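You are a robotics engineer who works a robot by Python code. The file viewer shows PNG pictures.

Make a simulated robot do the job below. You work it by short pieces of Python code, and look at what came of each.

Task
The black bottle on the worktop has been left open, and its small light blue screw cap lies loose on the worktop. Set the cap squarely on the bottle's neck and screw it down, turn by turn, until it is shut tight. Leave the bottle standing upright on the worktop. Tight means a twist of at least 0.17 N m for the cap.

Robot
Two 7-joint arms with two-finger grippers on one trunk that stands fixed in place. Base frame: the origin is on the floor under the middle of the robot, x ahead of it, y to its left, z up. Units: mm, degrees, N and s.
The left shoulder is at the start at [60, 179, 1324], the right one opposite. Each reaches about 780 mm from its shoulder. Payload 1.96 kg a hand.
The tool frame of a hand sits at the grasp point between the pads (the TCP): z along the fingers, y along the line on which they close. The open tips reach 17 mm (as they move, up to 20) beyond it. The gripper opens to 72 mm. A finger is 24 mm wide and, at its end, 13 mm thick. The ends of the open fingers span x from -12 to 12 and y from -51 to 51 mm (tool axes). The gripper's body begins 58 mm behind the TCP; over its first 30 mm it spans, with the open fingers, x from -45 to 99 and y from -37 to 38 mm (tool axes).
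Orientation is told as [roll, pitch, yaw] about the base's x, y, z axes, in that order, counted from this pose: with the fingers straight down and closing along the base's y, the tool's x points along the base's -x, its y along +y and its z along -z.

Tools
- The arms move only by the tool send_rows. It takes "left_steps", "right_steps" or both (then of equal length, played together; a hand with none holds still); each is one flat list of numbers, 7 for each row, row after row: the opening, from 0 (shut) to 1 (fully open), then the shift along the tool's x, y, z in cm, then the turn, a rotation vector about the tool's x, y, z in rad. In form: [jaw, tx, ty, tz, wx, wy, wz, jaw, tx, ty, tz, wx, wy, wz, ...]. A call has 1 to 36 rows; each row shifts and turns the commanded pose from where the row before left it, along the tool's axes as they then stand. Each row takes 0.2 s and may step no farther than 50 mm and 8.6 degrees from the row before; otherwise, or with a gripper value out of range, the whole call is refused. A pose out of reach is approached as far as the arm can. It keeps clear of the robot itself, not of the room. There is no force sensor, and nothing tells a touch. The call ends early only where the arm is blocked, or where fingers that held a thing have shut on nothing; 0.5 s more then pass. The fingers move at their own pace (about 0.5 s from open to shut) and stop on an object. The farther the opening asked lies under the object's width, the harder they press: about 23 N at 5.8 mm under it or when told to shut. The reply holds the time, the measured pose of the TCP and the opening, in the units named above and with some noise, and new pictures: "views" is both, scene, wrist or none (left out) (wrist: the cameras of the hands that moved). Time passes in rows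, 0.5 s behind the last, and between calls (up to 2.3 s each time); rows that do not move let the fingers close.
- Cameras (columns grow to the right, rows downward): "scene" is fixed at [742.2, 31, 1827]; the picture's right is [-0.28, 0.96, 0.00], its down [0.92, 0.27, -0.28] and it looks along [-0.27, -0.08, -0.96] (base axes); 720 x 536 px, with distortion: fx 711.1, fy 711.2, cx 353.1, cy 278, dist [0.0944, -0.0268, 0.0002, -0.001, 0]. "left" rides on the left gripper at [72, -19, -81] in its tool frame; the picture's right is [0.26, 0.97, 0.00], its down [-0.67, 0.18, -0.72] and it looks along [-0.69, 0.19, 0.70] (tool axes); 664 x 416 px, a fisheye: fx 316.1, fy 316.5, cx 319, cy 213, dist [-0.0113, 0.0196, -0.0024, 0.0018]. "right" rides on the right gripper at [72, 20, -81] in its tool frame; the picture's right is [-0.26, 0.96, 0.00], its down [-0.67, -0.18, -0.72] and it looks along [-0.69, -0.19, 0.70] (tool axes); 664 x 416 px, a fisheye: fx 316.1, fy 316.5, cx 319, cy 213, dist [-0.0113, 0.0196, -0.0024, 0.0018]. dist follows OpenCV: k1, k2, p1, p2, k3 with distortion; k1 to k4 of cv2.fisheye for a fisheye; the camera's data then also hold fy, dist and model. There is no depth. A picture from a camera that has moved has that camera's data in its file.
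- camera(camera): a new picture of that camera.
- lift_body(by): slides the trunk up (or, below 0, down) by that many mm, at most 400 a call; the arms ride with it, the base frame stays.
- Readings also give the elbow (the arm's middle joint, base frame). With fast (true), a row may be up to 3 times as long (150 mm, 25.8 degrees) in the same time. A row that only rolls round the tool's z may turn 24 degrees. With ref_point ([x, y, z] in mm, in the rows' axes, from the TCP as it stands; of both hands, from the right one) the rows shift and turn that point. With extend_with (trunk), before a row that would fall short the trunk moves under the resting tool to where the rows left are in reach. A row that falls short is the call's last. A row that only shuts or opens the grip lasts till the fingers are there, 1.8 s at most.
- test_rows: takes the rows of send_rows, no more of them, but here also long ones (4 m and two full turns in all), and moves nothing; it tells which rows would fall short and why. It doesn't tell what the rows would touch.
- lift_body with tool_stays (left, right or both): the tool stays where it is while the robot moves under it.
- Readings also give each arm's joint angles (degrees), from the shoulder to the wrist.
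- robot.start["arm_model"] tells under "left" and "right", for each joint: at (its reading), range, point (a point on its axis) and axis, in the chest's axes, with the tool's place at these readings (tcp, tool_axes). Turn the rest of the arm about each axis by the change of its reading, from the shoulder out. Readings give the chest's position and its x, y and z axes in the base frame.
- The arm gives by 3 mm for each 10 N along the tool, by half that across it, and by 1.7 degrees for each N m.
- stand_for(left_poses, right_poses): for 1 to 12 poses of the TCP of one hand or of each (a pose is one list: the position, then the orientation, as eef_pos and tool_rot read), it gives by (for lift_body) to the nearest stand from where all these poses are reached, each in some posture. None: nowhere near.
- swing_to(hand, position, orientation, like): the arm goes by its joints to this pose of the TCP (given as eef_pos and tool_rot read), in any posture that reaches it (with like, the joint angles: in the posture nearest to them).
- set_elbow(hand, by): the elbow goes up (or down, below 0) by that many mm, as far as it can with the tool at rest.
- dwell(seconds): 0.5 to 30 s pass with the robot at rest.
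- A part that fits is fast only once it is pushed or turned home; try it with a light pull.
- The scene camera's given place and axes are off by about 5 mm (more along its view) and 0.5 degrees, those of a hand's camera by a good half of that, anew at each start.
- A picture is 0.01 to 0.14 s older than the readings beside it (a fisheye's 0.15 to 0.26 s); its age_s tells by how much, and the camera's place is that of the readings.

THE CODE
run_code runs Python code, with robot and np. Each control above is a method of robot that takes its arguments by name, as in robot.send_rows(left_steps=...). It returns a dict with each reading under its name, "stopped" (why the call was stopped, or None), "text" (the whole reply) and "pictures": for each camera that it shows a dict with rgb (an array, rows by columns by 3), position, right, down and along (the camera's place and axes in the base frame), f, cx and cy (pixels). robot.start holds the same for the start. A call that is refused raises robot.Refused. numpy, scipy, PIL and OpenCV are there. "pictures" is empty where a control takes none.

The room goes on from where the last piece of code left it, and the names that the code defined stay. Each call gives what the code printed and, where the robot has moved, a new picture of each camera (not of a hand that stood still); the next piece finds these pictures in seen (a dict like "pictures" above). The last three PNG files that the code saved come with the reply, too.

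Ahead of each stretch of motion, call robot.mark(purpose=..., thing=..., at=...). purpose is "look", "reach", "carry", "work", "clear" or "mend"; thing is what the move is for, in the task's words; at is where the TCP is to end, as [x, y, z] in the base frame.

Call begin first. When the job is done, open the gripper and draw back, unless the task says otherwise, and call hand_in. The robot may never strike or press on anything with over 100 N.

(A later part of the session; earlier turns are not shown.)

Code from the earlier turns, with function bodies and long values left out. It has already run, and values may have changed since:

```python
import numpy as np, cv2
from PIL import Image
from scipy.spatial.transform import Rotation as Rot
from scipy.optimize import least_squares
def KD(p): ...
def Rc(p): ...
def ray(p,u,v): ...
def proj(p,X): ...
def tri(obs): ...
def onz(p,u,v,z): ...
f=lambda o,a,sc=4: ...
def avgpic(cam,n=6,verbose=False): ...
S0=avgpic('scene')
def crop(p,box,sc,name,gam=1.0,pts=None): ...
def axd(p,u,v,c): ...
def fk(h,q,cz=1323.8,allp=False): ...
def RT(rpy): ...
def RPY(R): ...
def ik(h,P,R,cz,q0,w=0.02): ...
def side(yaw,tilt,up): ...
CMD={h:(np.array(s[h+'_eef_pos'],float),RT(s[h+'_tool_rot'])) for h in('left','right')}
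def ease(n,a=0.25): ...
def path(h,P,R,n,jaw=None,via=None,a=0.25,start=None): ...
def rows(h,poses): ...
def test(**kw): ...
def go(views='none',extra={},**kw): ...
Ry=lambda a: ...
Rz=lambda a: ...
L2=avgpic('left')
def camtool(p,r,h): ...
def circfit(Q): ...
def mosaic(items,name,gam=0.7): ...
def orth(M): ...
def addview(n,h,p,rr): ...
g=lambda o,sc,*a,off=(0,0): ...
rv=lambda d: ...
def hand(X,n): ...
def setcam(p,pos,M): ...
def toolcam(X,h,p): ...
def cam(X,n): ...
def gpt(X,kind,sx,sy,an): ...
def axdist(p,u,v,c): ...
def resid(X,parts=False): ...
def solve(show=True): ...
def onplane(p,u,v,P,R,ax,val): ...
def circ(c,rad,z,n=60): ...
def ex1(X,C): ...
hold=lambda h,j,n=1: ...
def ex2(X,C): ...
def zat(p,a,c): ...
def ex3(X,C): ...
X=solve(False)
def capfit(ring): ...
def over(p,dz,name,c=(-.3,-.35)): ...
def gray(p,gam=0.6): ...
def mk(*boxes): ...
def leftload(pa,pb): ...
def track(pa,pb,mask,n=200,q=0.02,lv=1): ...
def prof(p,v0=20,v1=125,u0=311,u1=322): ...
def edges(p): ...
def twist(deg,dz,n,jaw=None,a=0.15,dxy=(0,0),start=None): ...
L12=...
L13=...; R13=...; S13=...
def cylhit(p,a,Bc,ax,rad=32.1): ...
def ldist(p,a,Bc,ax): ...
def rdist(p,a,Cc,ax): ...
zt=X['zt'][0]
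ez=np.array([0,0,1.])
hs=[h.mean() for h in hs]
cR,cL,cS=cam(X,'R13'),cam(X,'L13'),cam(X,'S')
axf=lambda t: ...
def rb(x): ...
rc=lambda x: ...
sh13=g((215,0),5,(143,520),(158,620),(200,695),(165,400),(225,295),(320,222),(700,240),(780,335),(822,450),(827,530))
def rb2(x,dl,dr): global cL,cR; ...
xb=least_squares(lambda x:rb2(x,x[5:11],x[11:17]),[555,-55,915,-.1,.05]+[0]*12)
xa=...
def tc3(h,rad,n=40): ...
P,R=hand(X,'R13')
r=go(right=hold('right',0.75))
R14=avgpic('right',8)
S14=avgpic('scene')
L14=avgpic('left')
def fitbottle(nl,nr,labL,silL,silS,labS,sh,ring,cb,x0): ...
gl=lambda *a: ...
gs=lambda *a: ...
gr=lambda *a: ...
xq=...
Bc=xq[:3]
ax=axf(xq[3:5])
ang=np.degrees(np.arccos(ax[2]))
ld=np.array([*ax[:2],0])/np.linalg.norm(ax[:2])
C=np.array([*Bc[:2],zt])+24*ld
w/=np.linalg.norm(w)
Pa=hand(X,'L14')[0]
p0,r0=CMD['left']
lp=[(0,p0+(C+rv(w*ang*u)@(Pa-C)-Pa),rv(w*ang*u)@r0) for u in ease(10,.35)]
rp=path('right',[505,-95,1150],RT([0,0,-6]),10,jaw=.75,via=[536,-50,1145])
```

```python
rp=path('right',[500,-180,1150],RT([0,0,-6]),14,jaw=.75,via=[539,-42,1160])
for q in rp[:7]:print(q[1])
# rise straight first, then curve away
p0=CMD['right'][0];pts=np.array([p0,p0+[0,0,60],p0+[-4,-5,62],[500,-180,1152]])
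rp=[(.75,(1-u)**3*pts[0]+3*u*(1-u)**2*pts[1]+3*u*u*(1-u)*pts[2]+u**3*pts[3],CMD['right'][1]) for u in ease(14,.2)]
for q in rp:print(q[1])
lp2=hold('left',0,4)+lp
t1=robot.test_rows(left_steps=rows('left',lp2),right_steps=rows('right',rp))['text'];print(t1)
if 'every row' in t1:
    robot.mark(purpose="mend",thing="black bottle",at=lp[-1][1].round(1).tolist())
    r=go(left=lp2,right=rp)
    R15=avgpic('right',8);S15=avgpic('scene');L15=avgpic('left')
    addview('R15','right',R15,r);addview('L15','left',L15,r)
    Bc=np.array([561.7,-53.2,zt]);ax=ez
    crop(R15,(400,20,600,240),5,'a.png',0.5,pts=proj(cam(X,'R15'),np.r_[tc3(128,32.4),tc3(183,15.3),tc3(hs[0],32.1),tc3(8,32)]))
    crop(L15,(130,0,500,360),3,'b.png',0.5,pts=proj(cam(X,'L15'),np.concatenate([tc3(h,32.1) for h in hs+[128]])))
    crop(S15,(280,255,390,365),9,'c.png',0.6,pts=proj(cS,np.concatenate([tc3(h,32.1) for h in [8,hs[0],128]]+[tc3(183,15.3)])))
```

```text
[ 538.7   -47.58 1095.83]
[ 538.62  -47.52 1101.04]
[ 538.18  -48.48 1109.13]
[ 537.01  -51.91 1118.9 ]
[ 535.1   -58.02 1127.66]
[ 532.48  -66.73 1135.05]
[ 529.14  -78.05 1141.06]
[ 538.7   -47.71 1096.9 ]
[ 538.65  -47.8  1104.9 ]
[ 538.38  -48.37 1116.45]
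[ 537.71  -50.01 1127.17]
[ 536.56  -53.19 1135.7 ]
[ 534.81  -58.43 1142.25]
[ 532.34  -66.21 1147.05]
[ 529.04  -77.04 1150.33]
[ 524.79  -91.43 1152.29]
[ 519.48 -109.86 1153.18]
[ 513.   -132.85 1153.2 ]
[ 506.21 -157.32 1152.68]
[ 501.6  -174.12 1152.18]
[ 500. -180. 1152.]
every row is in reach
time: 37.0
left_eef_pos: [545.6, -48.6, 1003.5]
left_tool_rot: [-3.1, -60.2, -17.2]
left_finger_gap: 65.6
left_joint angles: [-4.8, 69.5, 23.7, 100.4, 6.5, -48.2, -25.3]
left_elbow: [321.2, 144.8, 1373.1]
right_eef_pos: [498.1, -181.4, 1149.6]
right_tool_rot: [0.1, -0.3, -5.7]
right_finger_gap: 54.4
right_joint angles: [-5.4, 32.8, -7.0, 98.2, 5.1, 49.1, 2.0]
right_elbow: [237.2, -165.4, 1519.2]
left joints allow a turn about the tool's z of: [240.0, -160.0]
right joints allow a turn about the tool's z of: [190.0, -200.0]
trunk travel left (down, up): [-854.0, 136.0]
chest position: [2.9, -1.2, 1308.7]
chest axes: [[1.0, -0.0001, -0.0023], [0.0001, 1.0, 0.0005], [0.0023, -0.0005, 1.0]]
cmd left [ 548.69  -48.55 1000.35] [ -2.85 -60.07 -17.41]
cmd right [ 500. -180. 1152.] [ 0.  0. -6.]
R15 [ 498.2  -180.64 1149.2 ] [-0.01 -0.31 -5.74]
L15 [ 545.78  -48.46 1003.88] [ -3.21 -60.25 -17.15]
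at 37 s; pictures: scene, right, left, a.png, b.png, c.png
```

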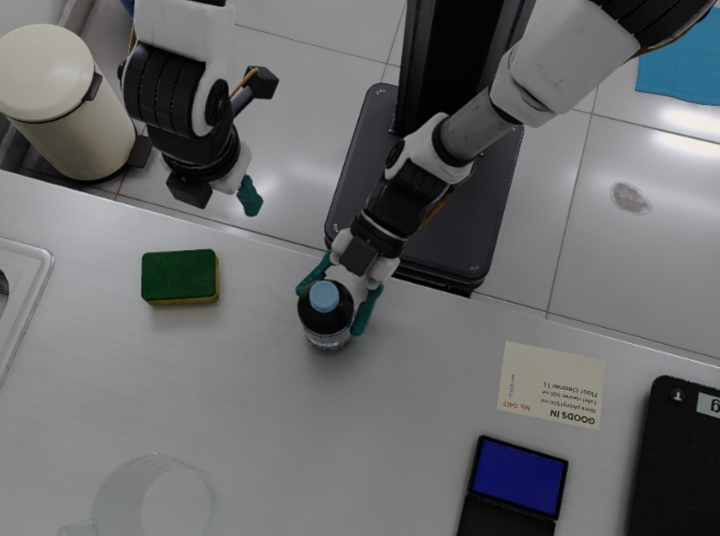

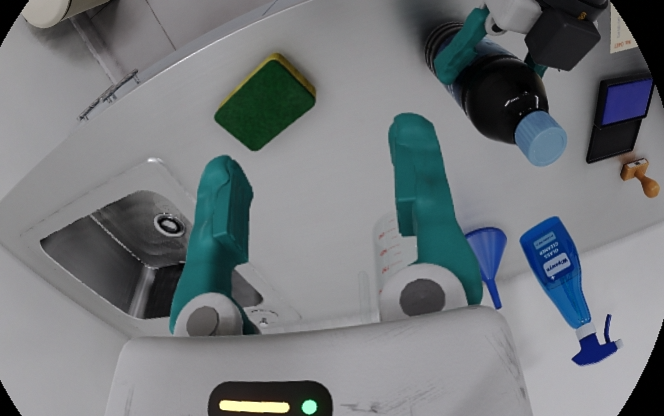

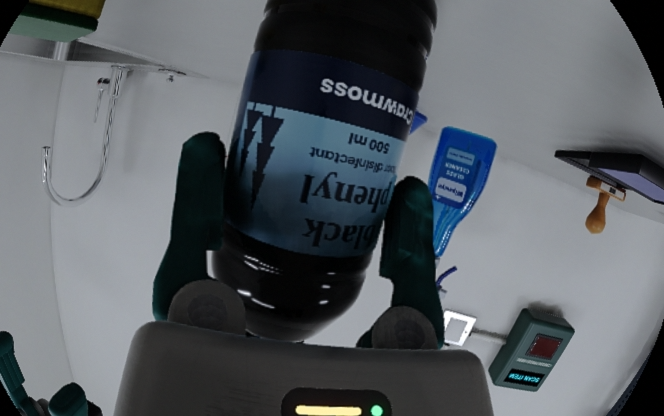

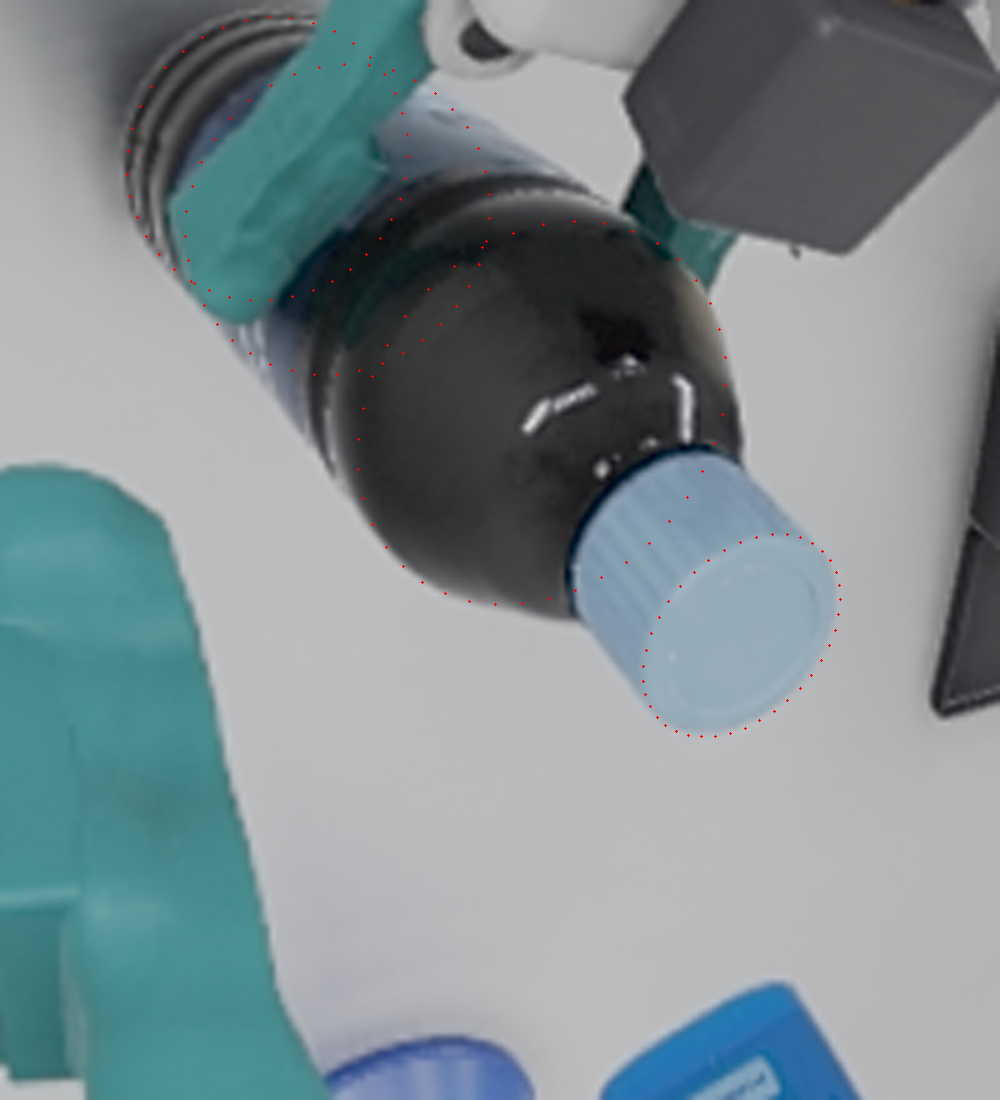

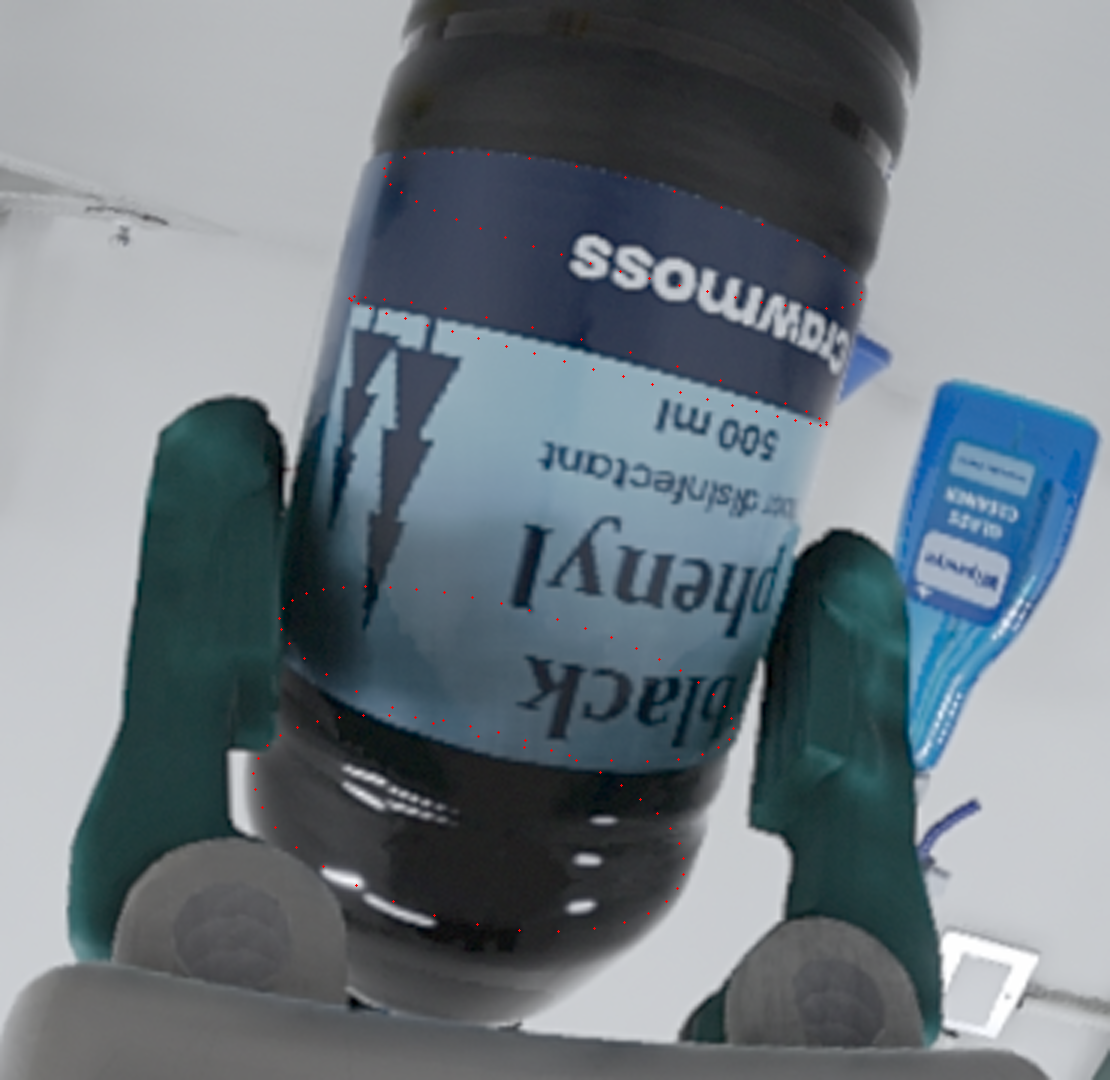

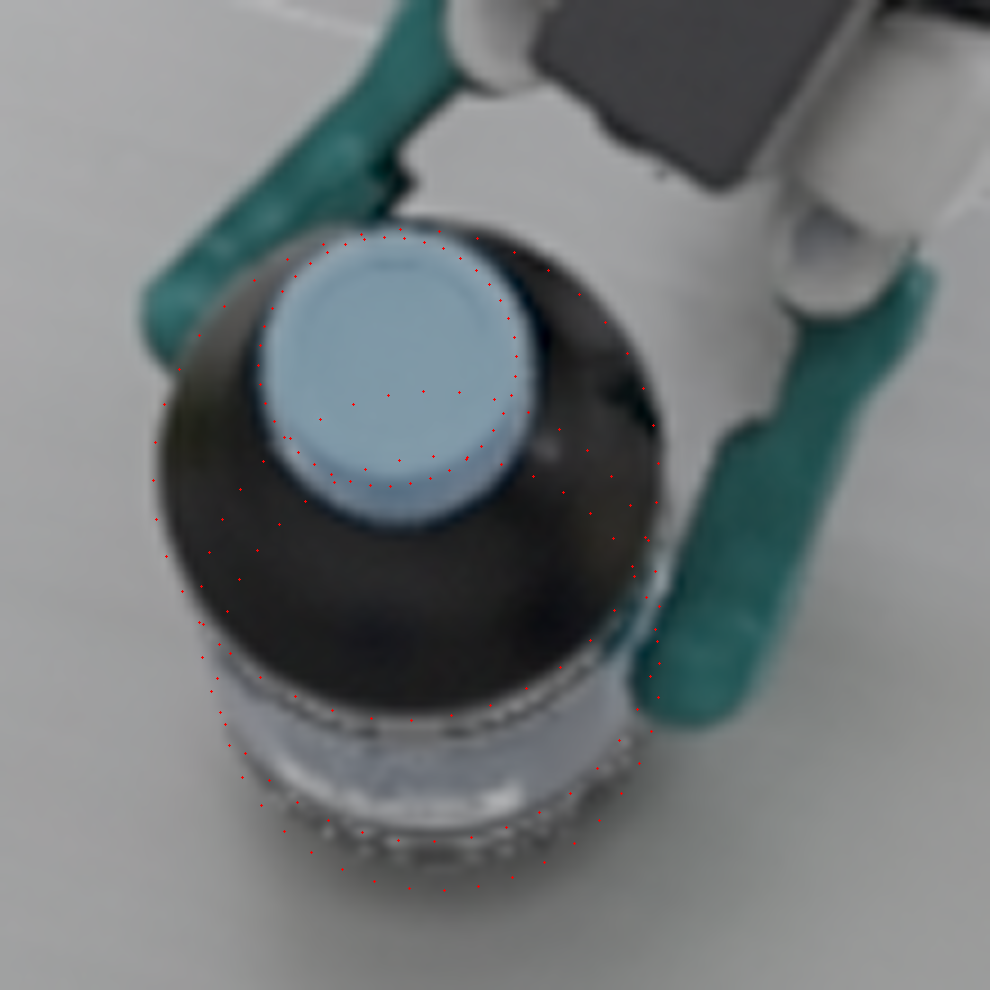

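```python
p0,r0=CMD['left'];d=np.cross(r0[:,1],ez);d/=np.linalg.norm(d);print(d)
tL=p0-100*d+[0,0,35]
lp=hold('left',1.0)+path('left',tL,r0,8,jaw=1.0,via=p0-55*d+[0,0,5],a=.35)
t1=robot.test_rows(left_steps=rows('left',lp))['text'];print(t1)
if 'every row' in t1 and d[0]>.9:
    robot.mark(purpose="clear",thing="black bottle",at=tL.round(1).tolist())
    r=go(left=lp)
    R16=avgpic('right',8);S16=avgpic('scene');L16=avgpic('left',8)
    addview('L16','left',L16,r)
    mosaic([(L2,(245,175,335,265),7),(L16,(245,180,335,270),7)],'a.png',.5)
    crop(R16,(400,0,600,200),5,'b.png',0.5,pts=proj(cam(X,'R15'),np.r_[tc3(128,32.4),tc3(183,15.3),tc3(hs[0],32.1),tc3(8,32)]))
    Image.fromarray(((S0['rgb']+S16['rgb'])/2).astype(np.uint8)).save('c.png')
```

```text
[ 0.94 -0.34  0.  ]
every row is in reach
time: 39.7
left_eef_pos: [452.1, -14.0, 1036.5]
left_tool_rot: [-3.2, -60.0, -17.2]
left_finger_gap: 72.1
left_joint angles: [-0.1, 58.8, 25.8, 126.7, 5.9, -63.0, -23.1]
left_elbow: [305.6, 161.5, 1424.7]
right_eef_pos: [499.4, -180.7, 1150.3]
right_tool_rot: [0.1, -0.3, -5.7]
right_finger_gap: 54.4
right_joint angles: [-5.4, 33.0, -7.0, 98.0, 5.1, 49.1, 2.0]
right_elbow: [237.2, -165.4, 1519.2]
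left joints allow a turn about the tool's z of: [210.0, -220.0]
trunk travel left (down, up): [-854.0, 136.0]
chest position: [2.8, -0.9, 1309.1]
chest axes: [[1.0, 0.0, -0.0022], [0.0, 1.0, 0.0003], [0.0022, -0.0003, 1.0]]
cmd left [ 454.65  -14.55 1035.35] [ -2.85 -60.07 -17.41]
cmd right [ 500. -180. 1152.] [ 0.  0. -6.]
L16 [ 452.07  -14.1  1037.58] [ -3.29 -60.09 -17.07]
at 40 s; pictures: scene, left, a.png, b.png, c.png
```

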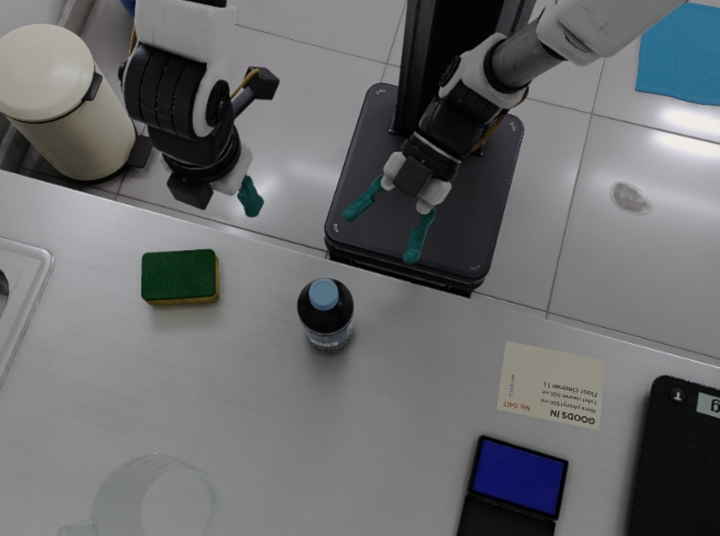

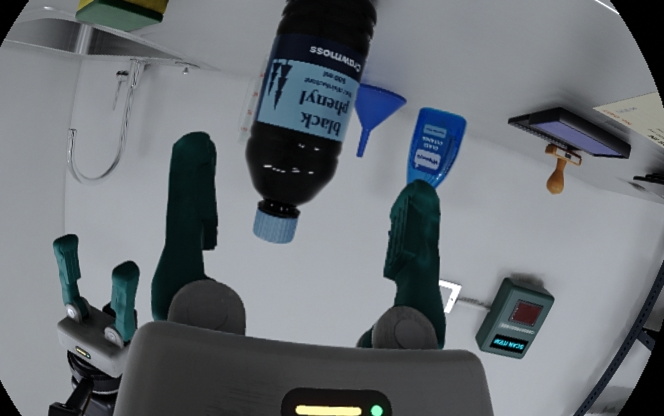

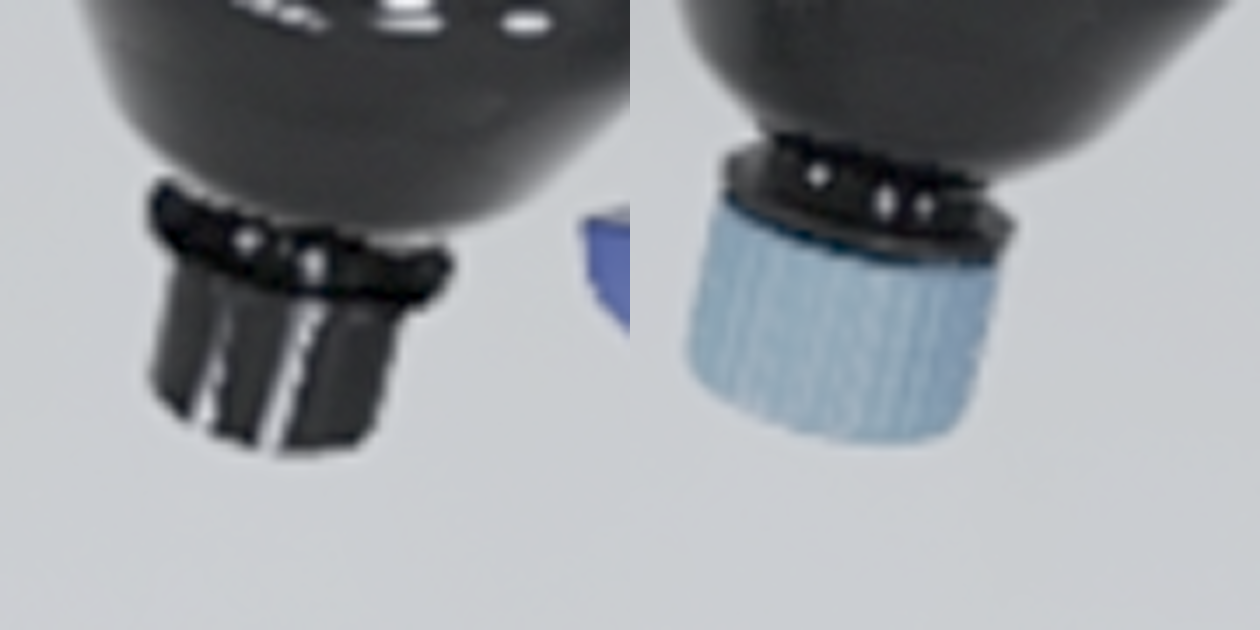

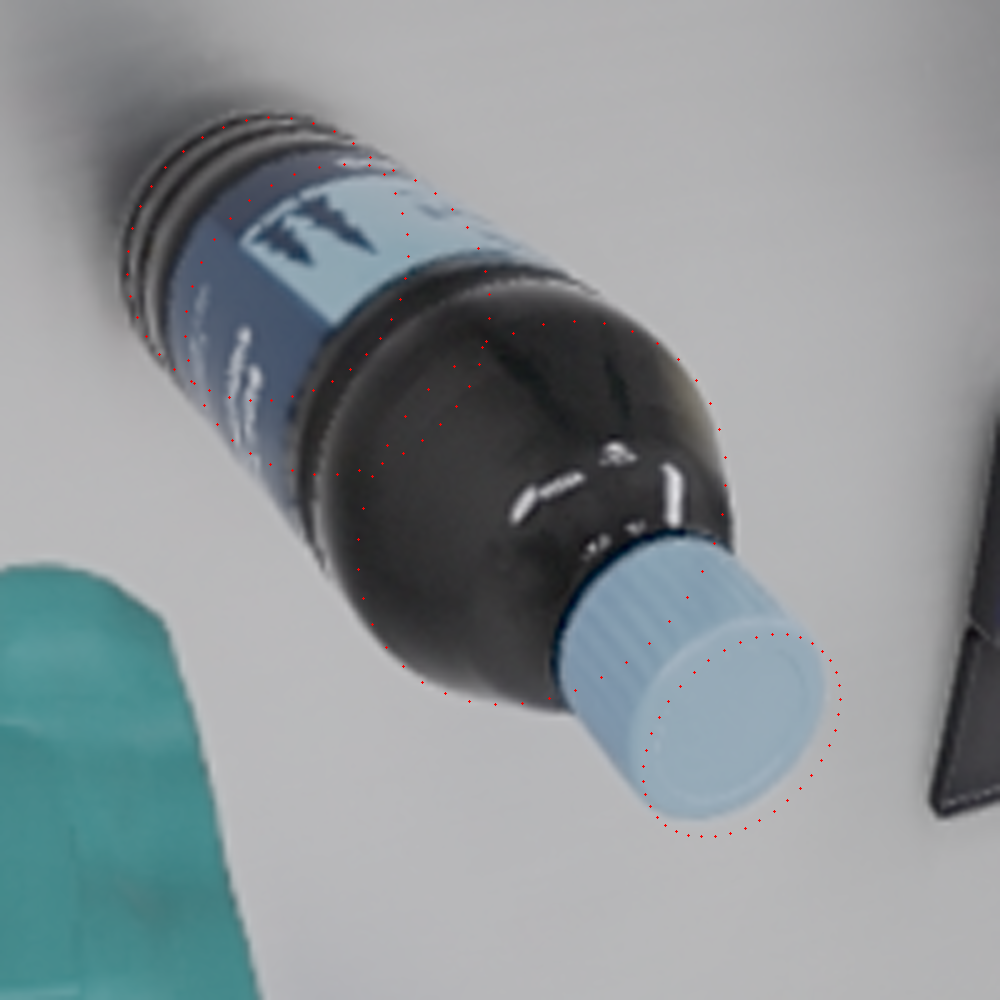

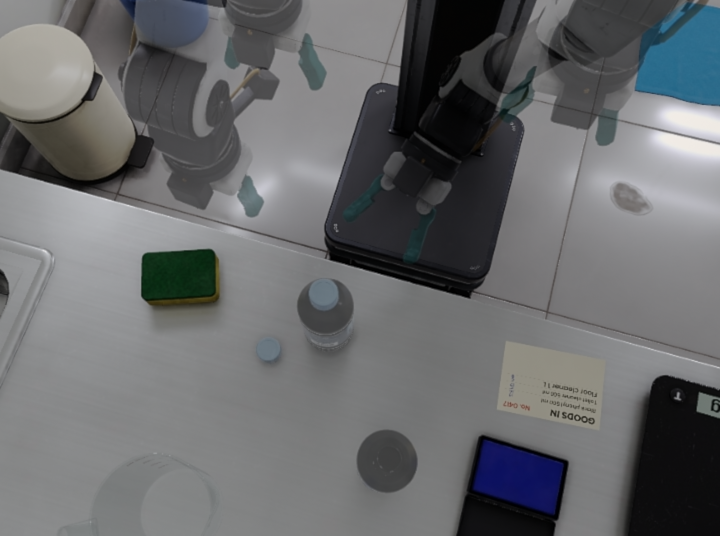

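```python
R17=avgpic('right',6);L17=avgpic('left',6);S17=avgpic('scene',6)
p0,p1=track(L16,L17,mk((255,30,365,245)),40,0.05,0);print('bottle motion px',np.median(p1-p0,0))
def blob(p,bx):
    a=p['rgb'][bx[1]:bx[3],bx[0]:bx[2]];m=(a[...,2]-a[...,0]>22);v,u=np.nonzero(m);return u.mean()+bx[0],v.mean()+bx[1]
c=tri([(cam(X,'R15'),*blob(R17,(505,100,575,170))),(cam(X,'L16'),*blob(L17,(245,200,305,250))),(cS,*blob(S17,(300,272,345,316)))]);print(c)
Bc=np.array([*c[0][:2],zt])
crop(L17,(220,0,400,260),4,'a.png',0.5,pts=proj(cam(X,'L16'),np.concatenate([tc3(h,32.3) for h in hs]+[tc3(163,15.5),tc3(182,15.3)])))
crop(R17,(400,0,600,200),5,'b.png',0.5,pts=proj(cam(X,'R15'),np.r_[tc3(hs[2],32.3),tc3(182,15.3),tc3(hs[0],32.3)]))
```

```text
bottle motion px [ 0. -0.]
(array([ 558.3,  -54.4, 1086.4]), [np.float64(2.3), np.float64(1.9), np.float64(1.2)])
at 40 s; pictures: a.png, b.png
```

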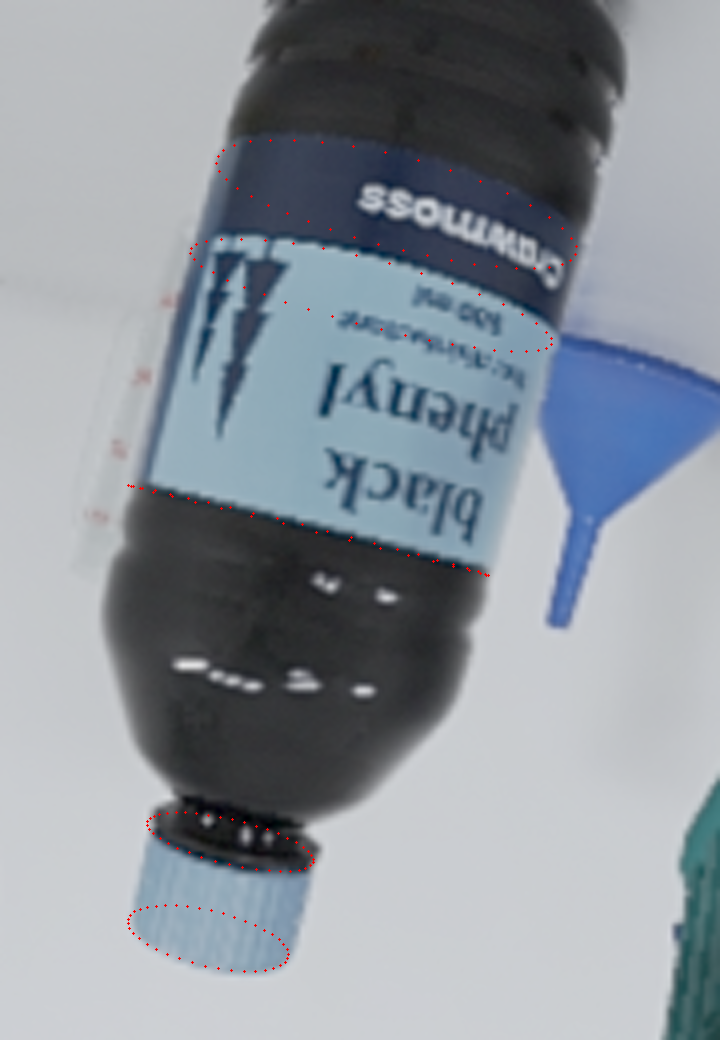

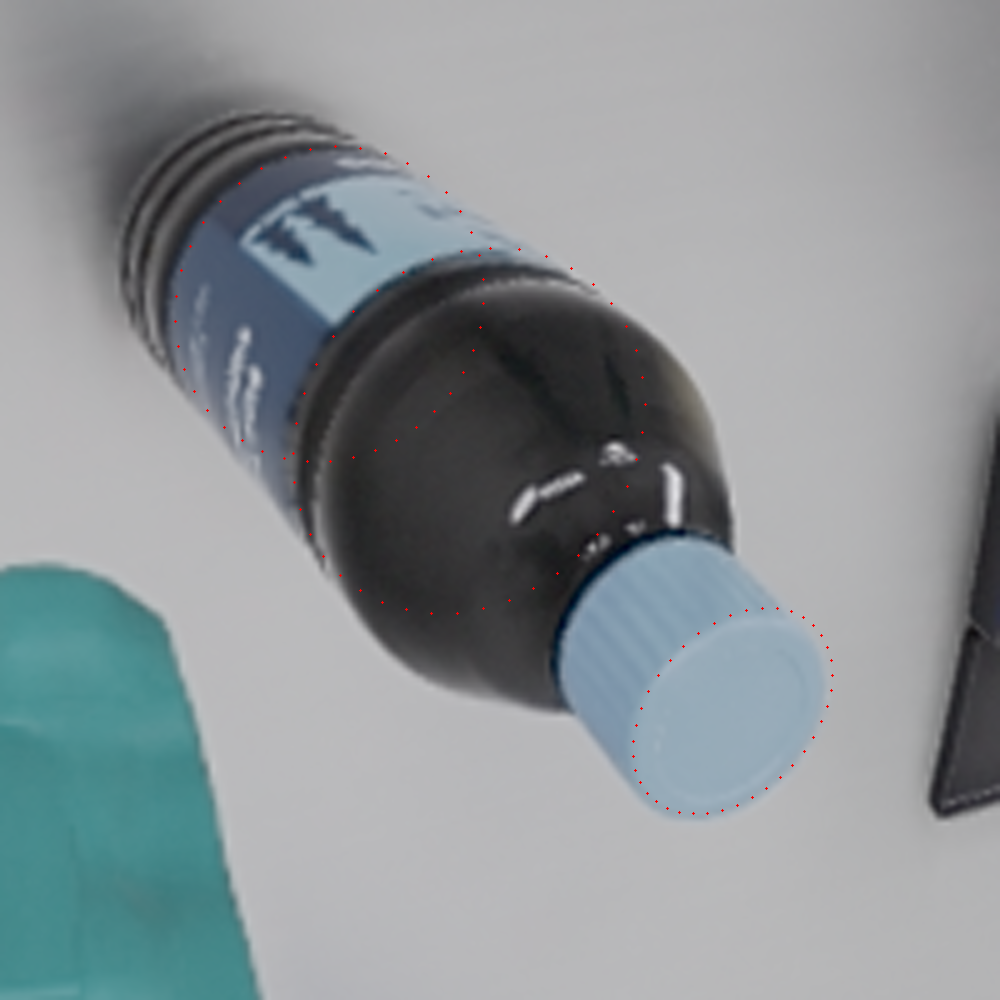

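Request:
hand_in()

```text
Handed in.
```

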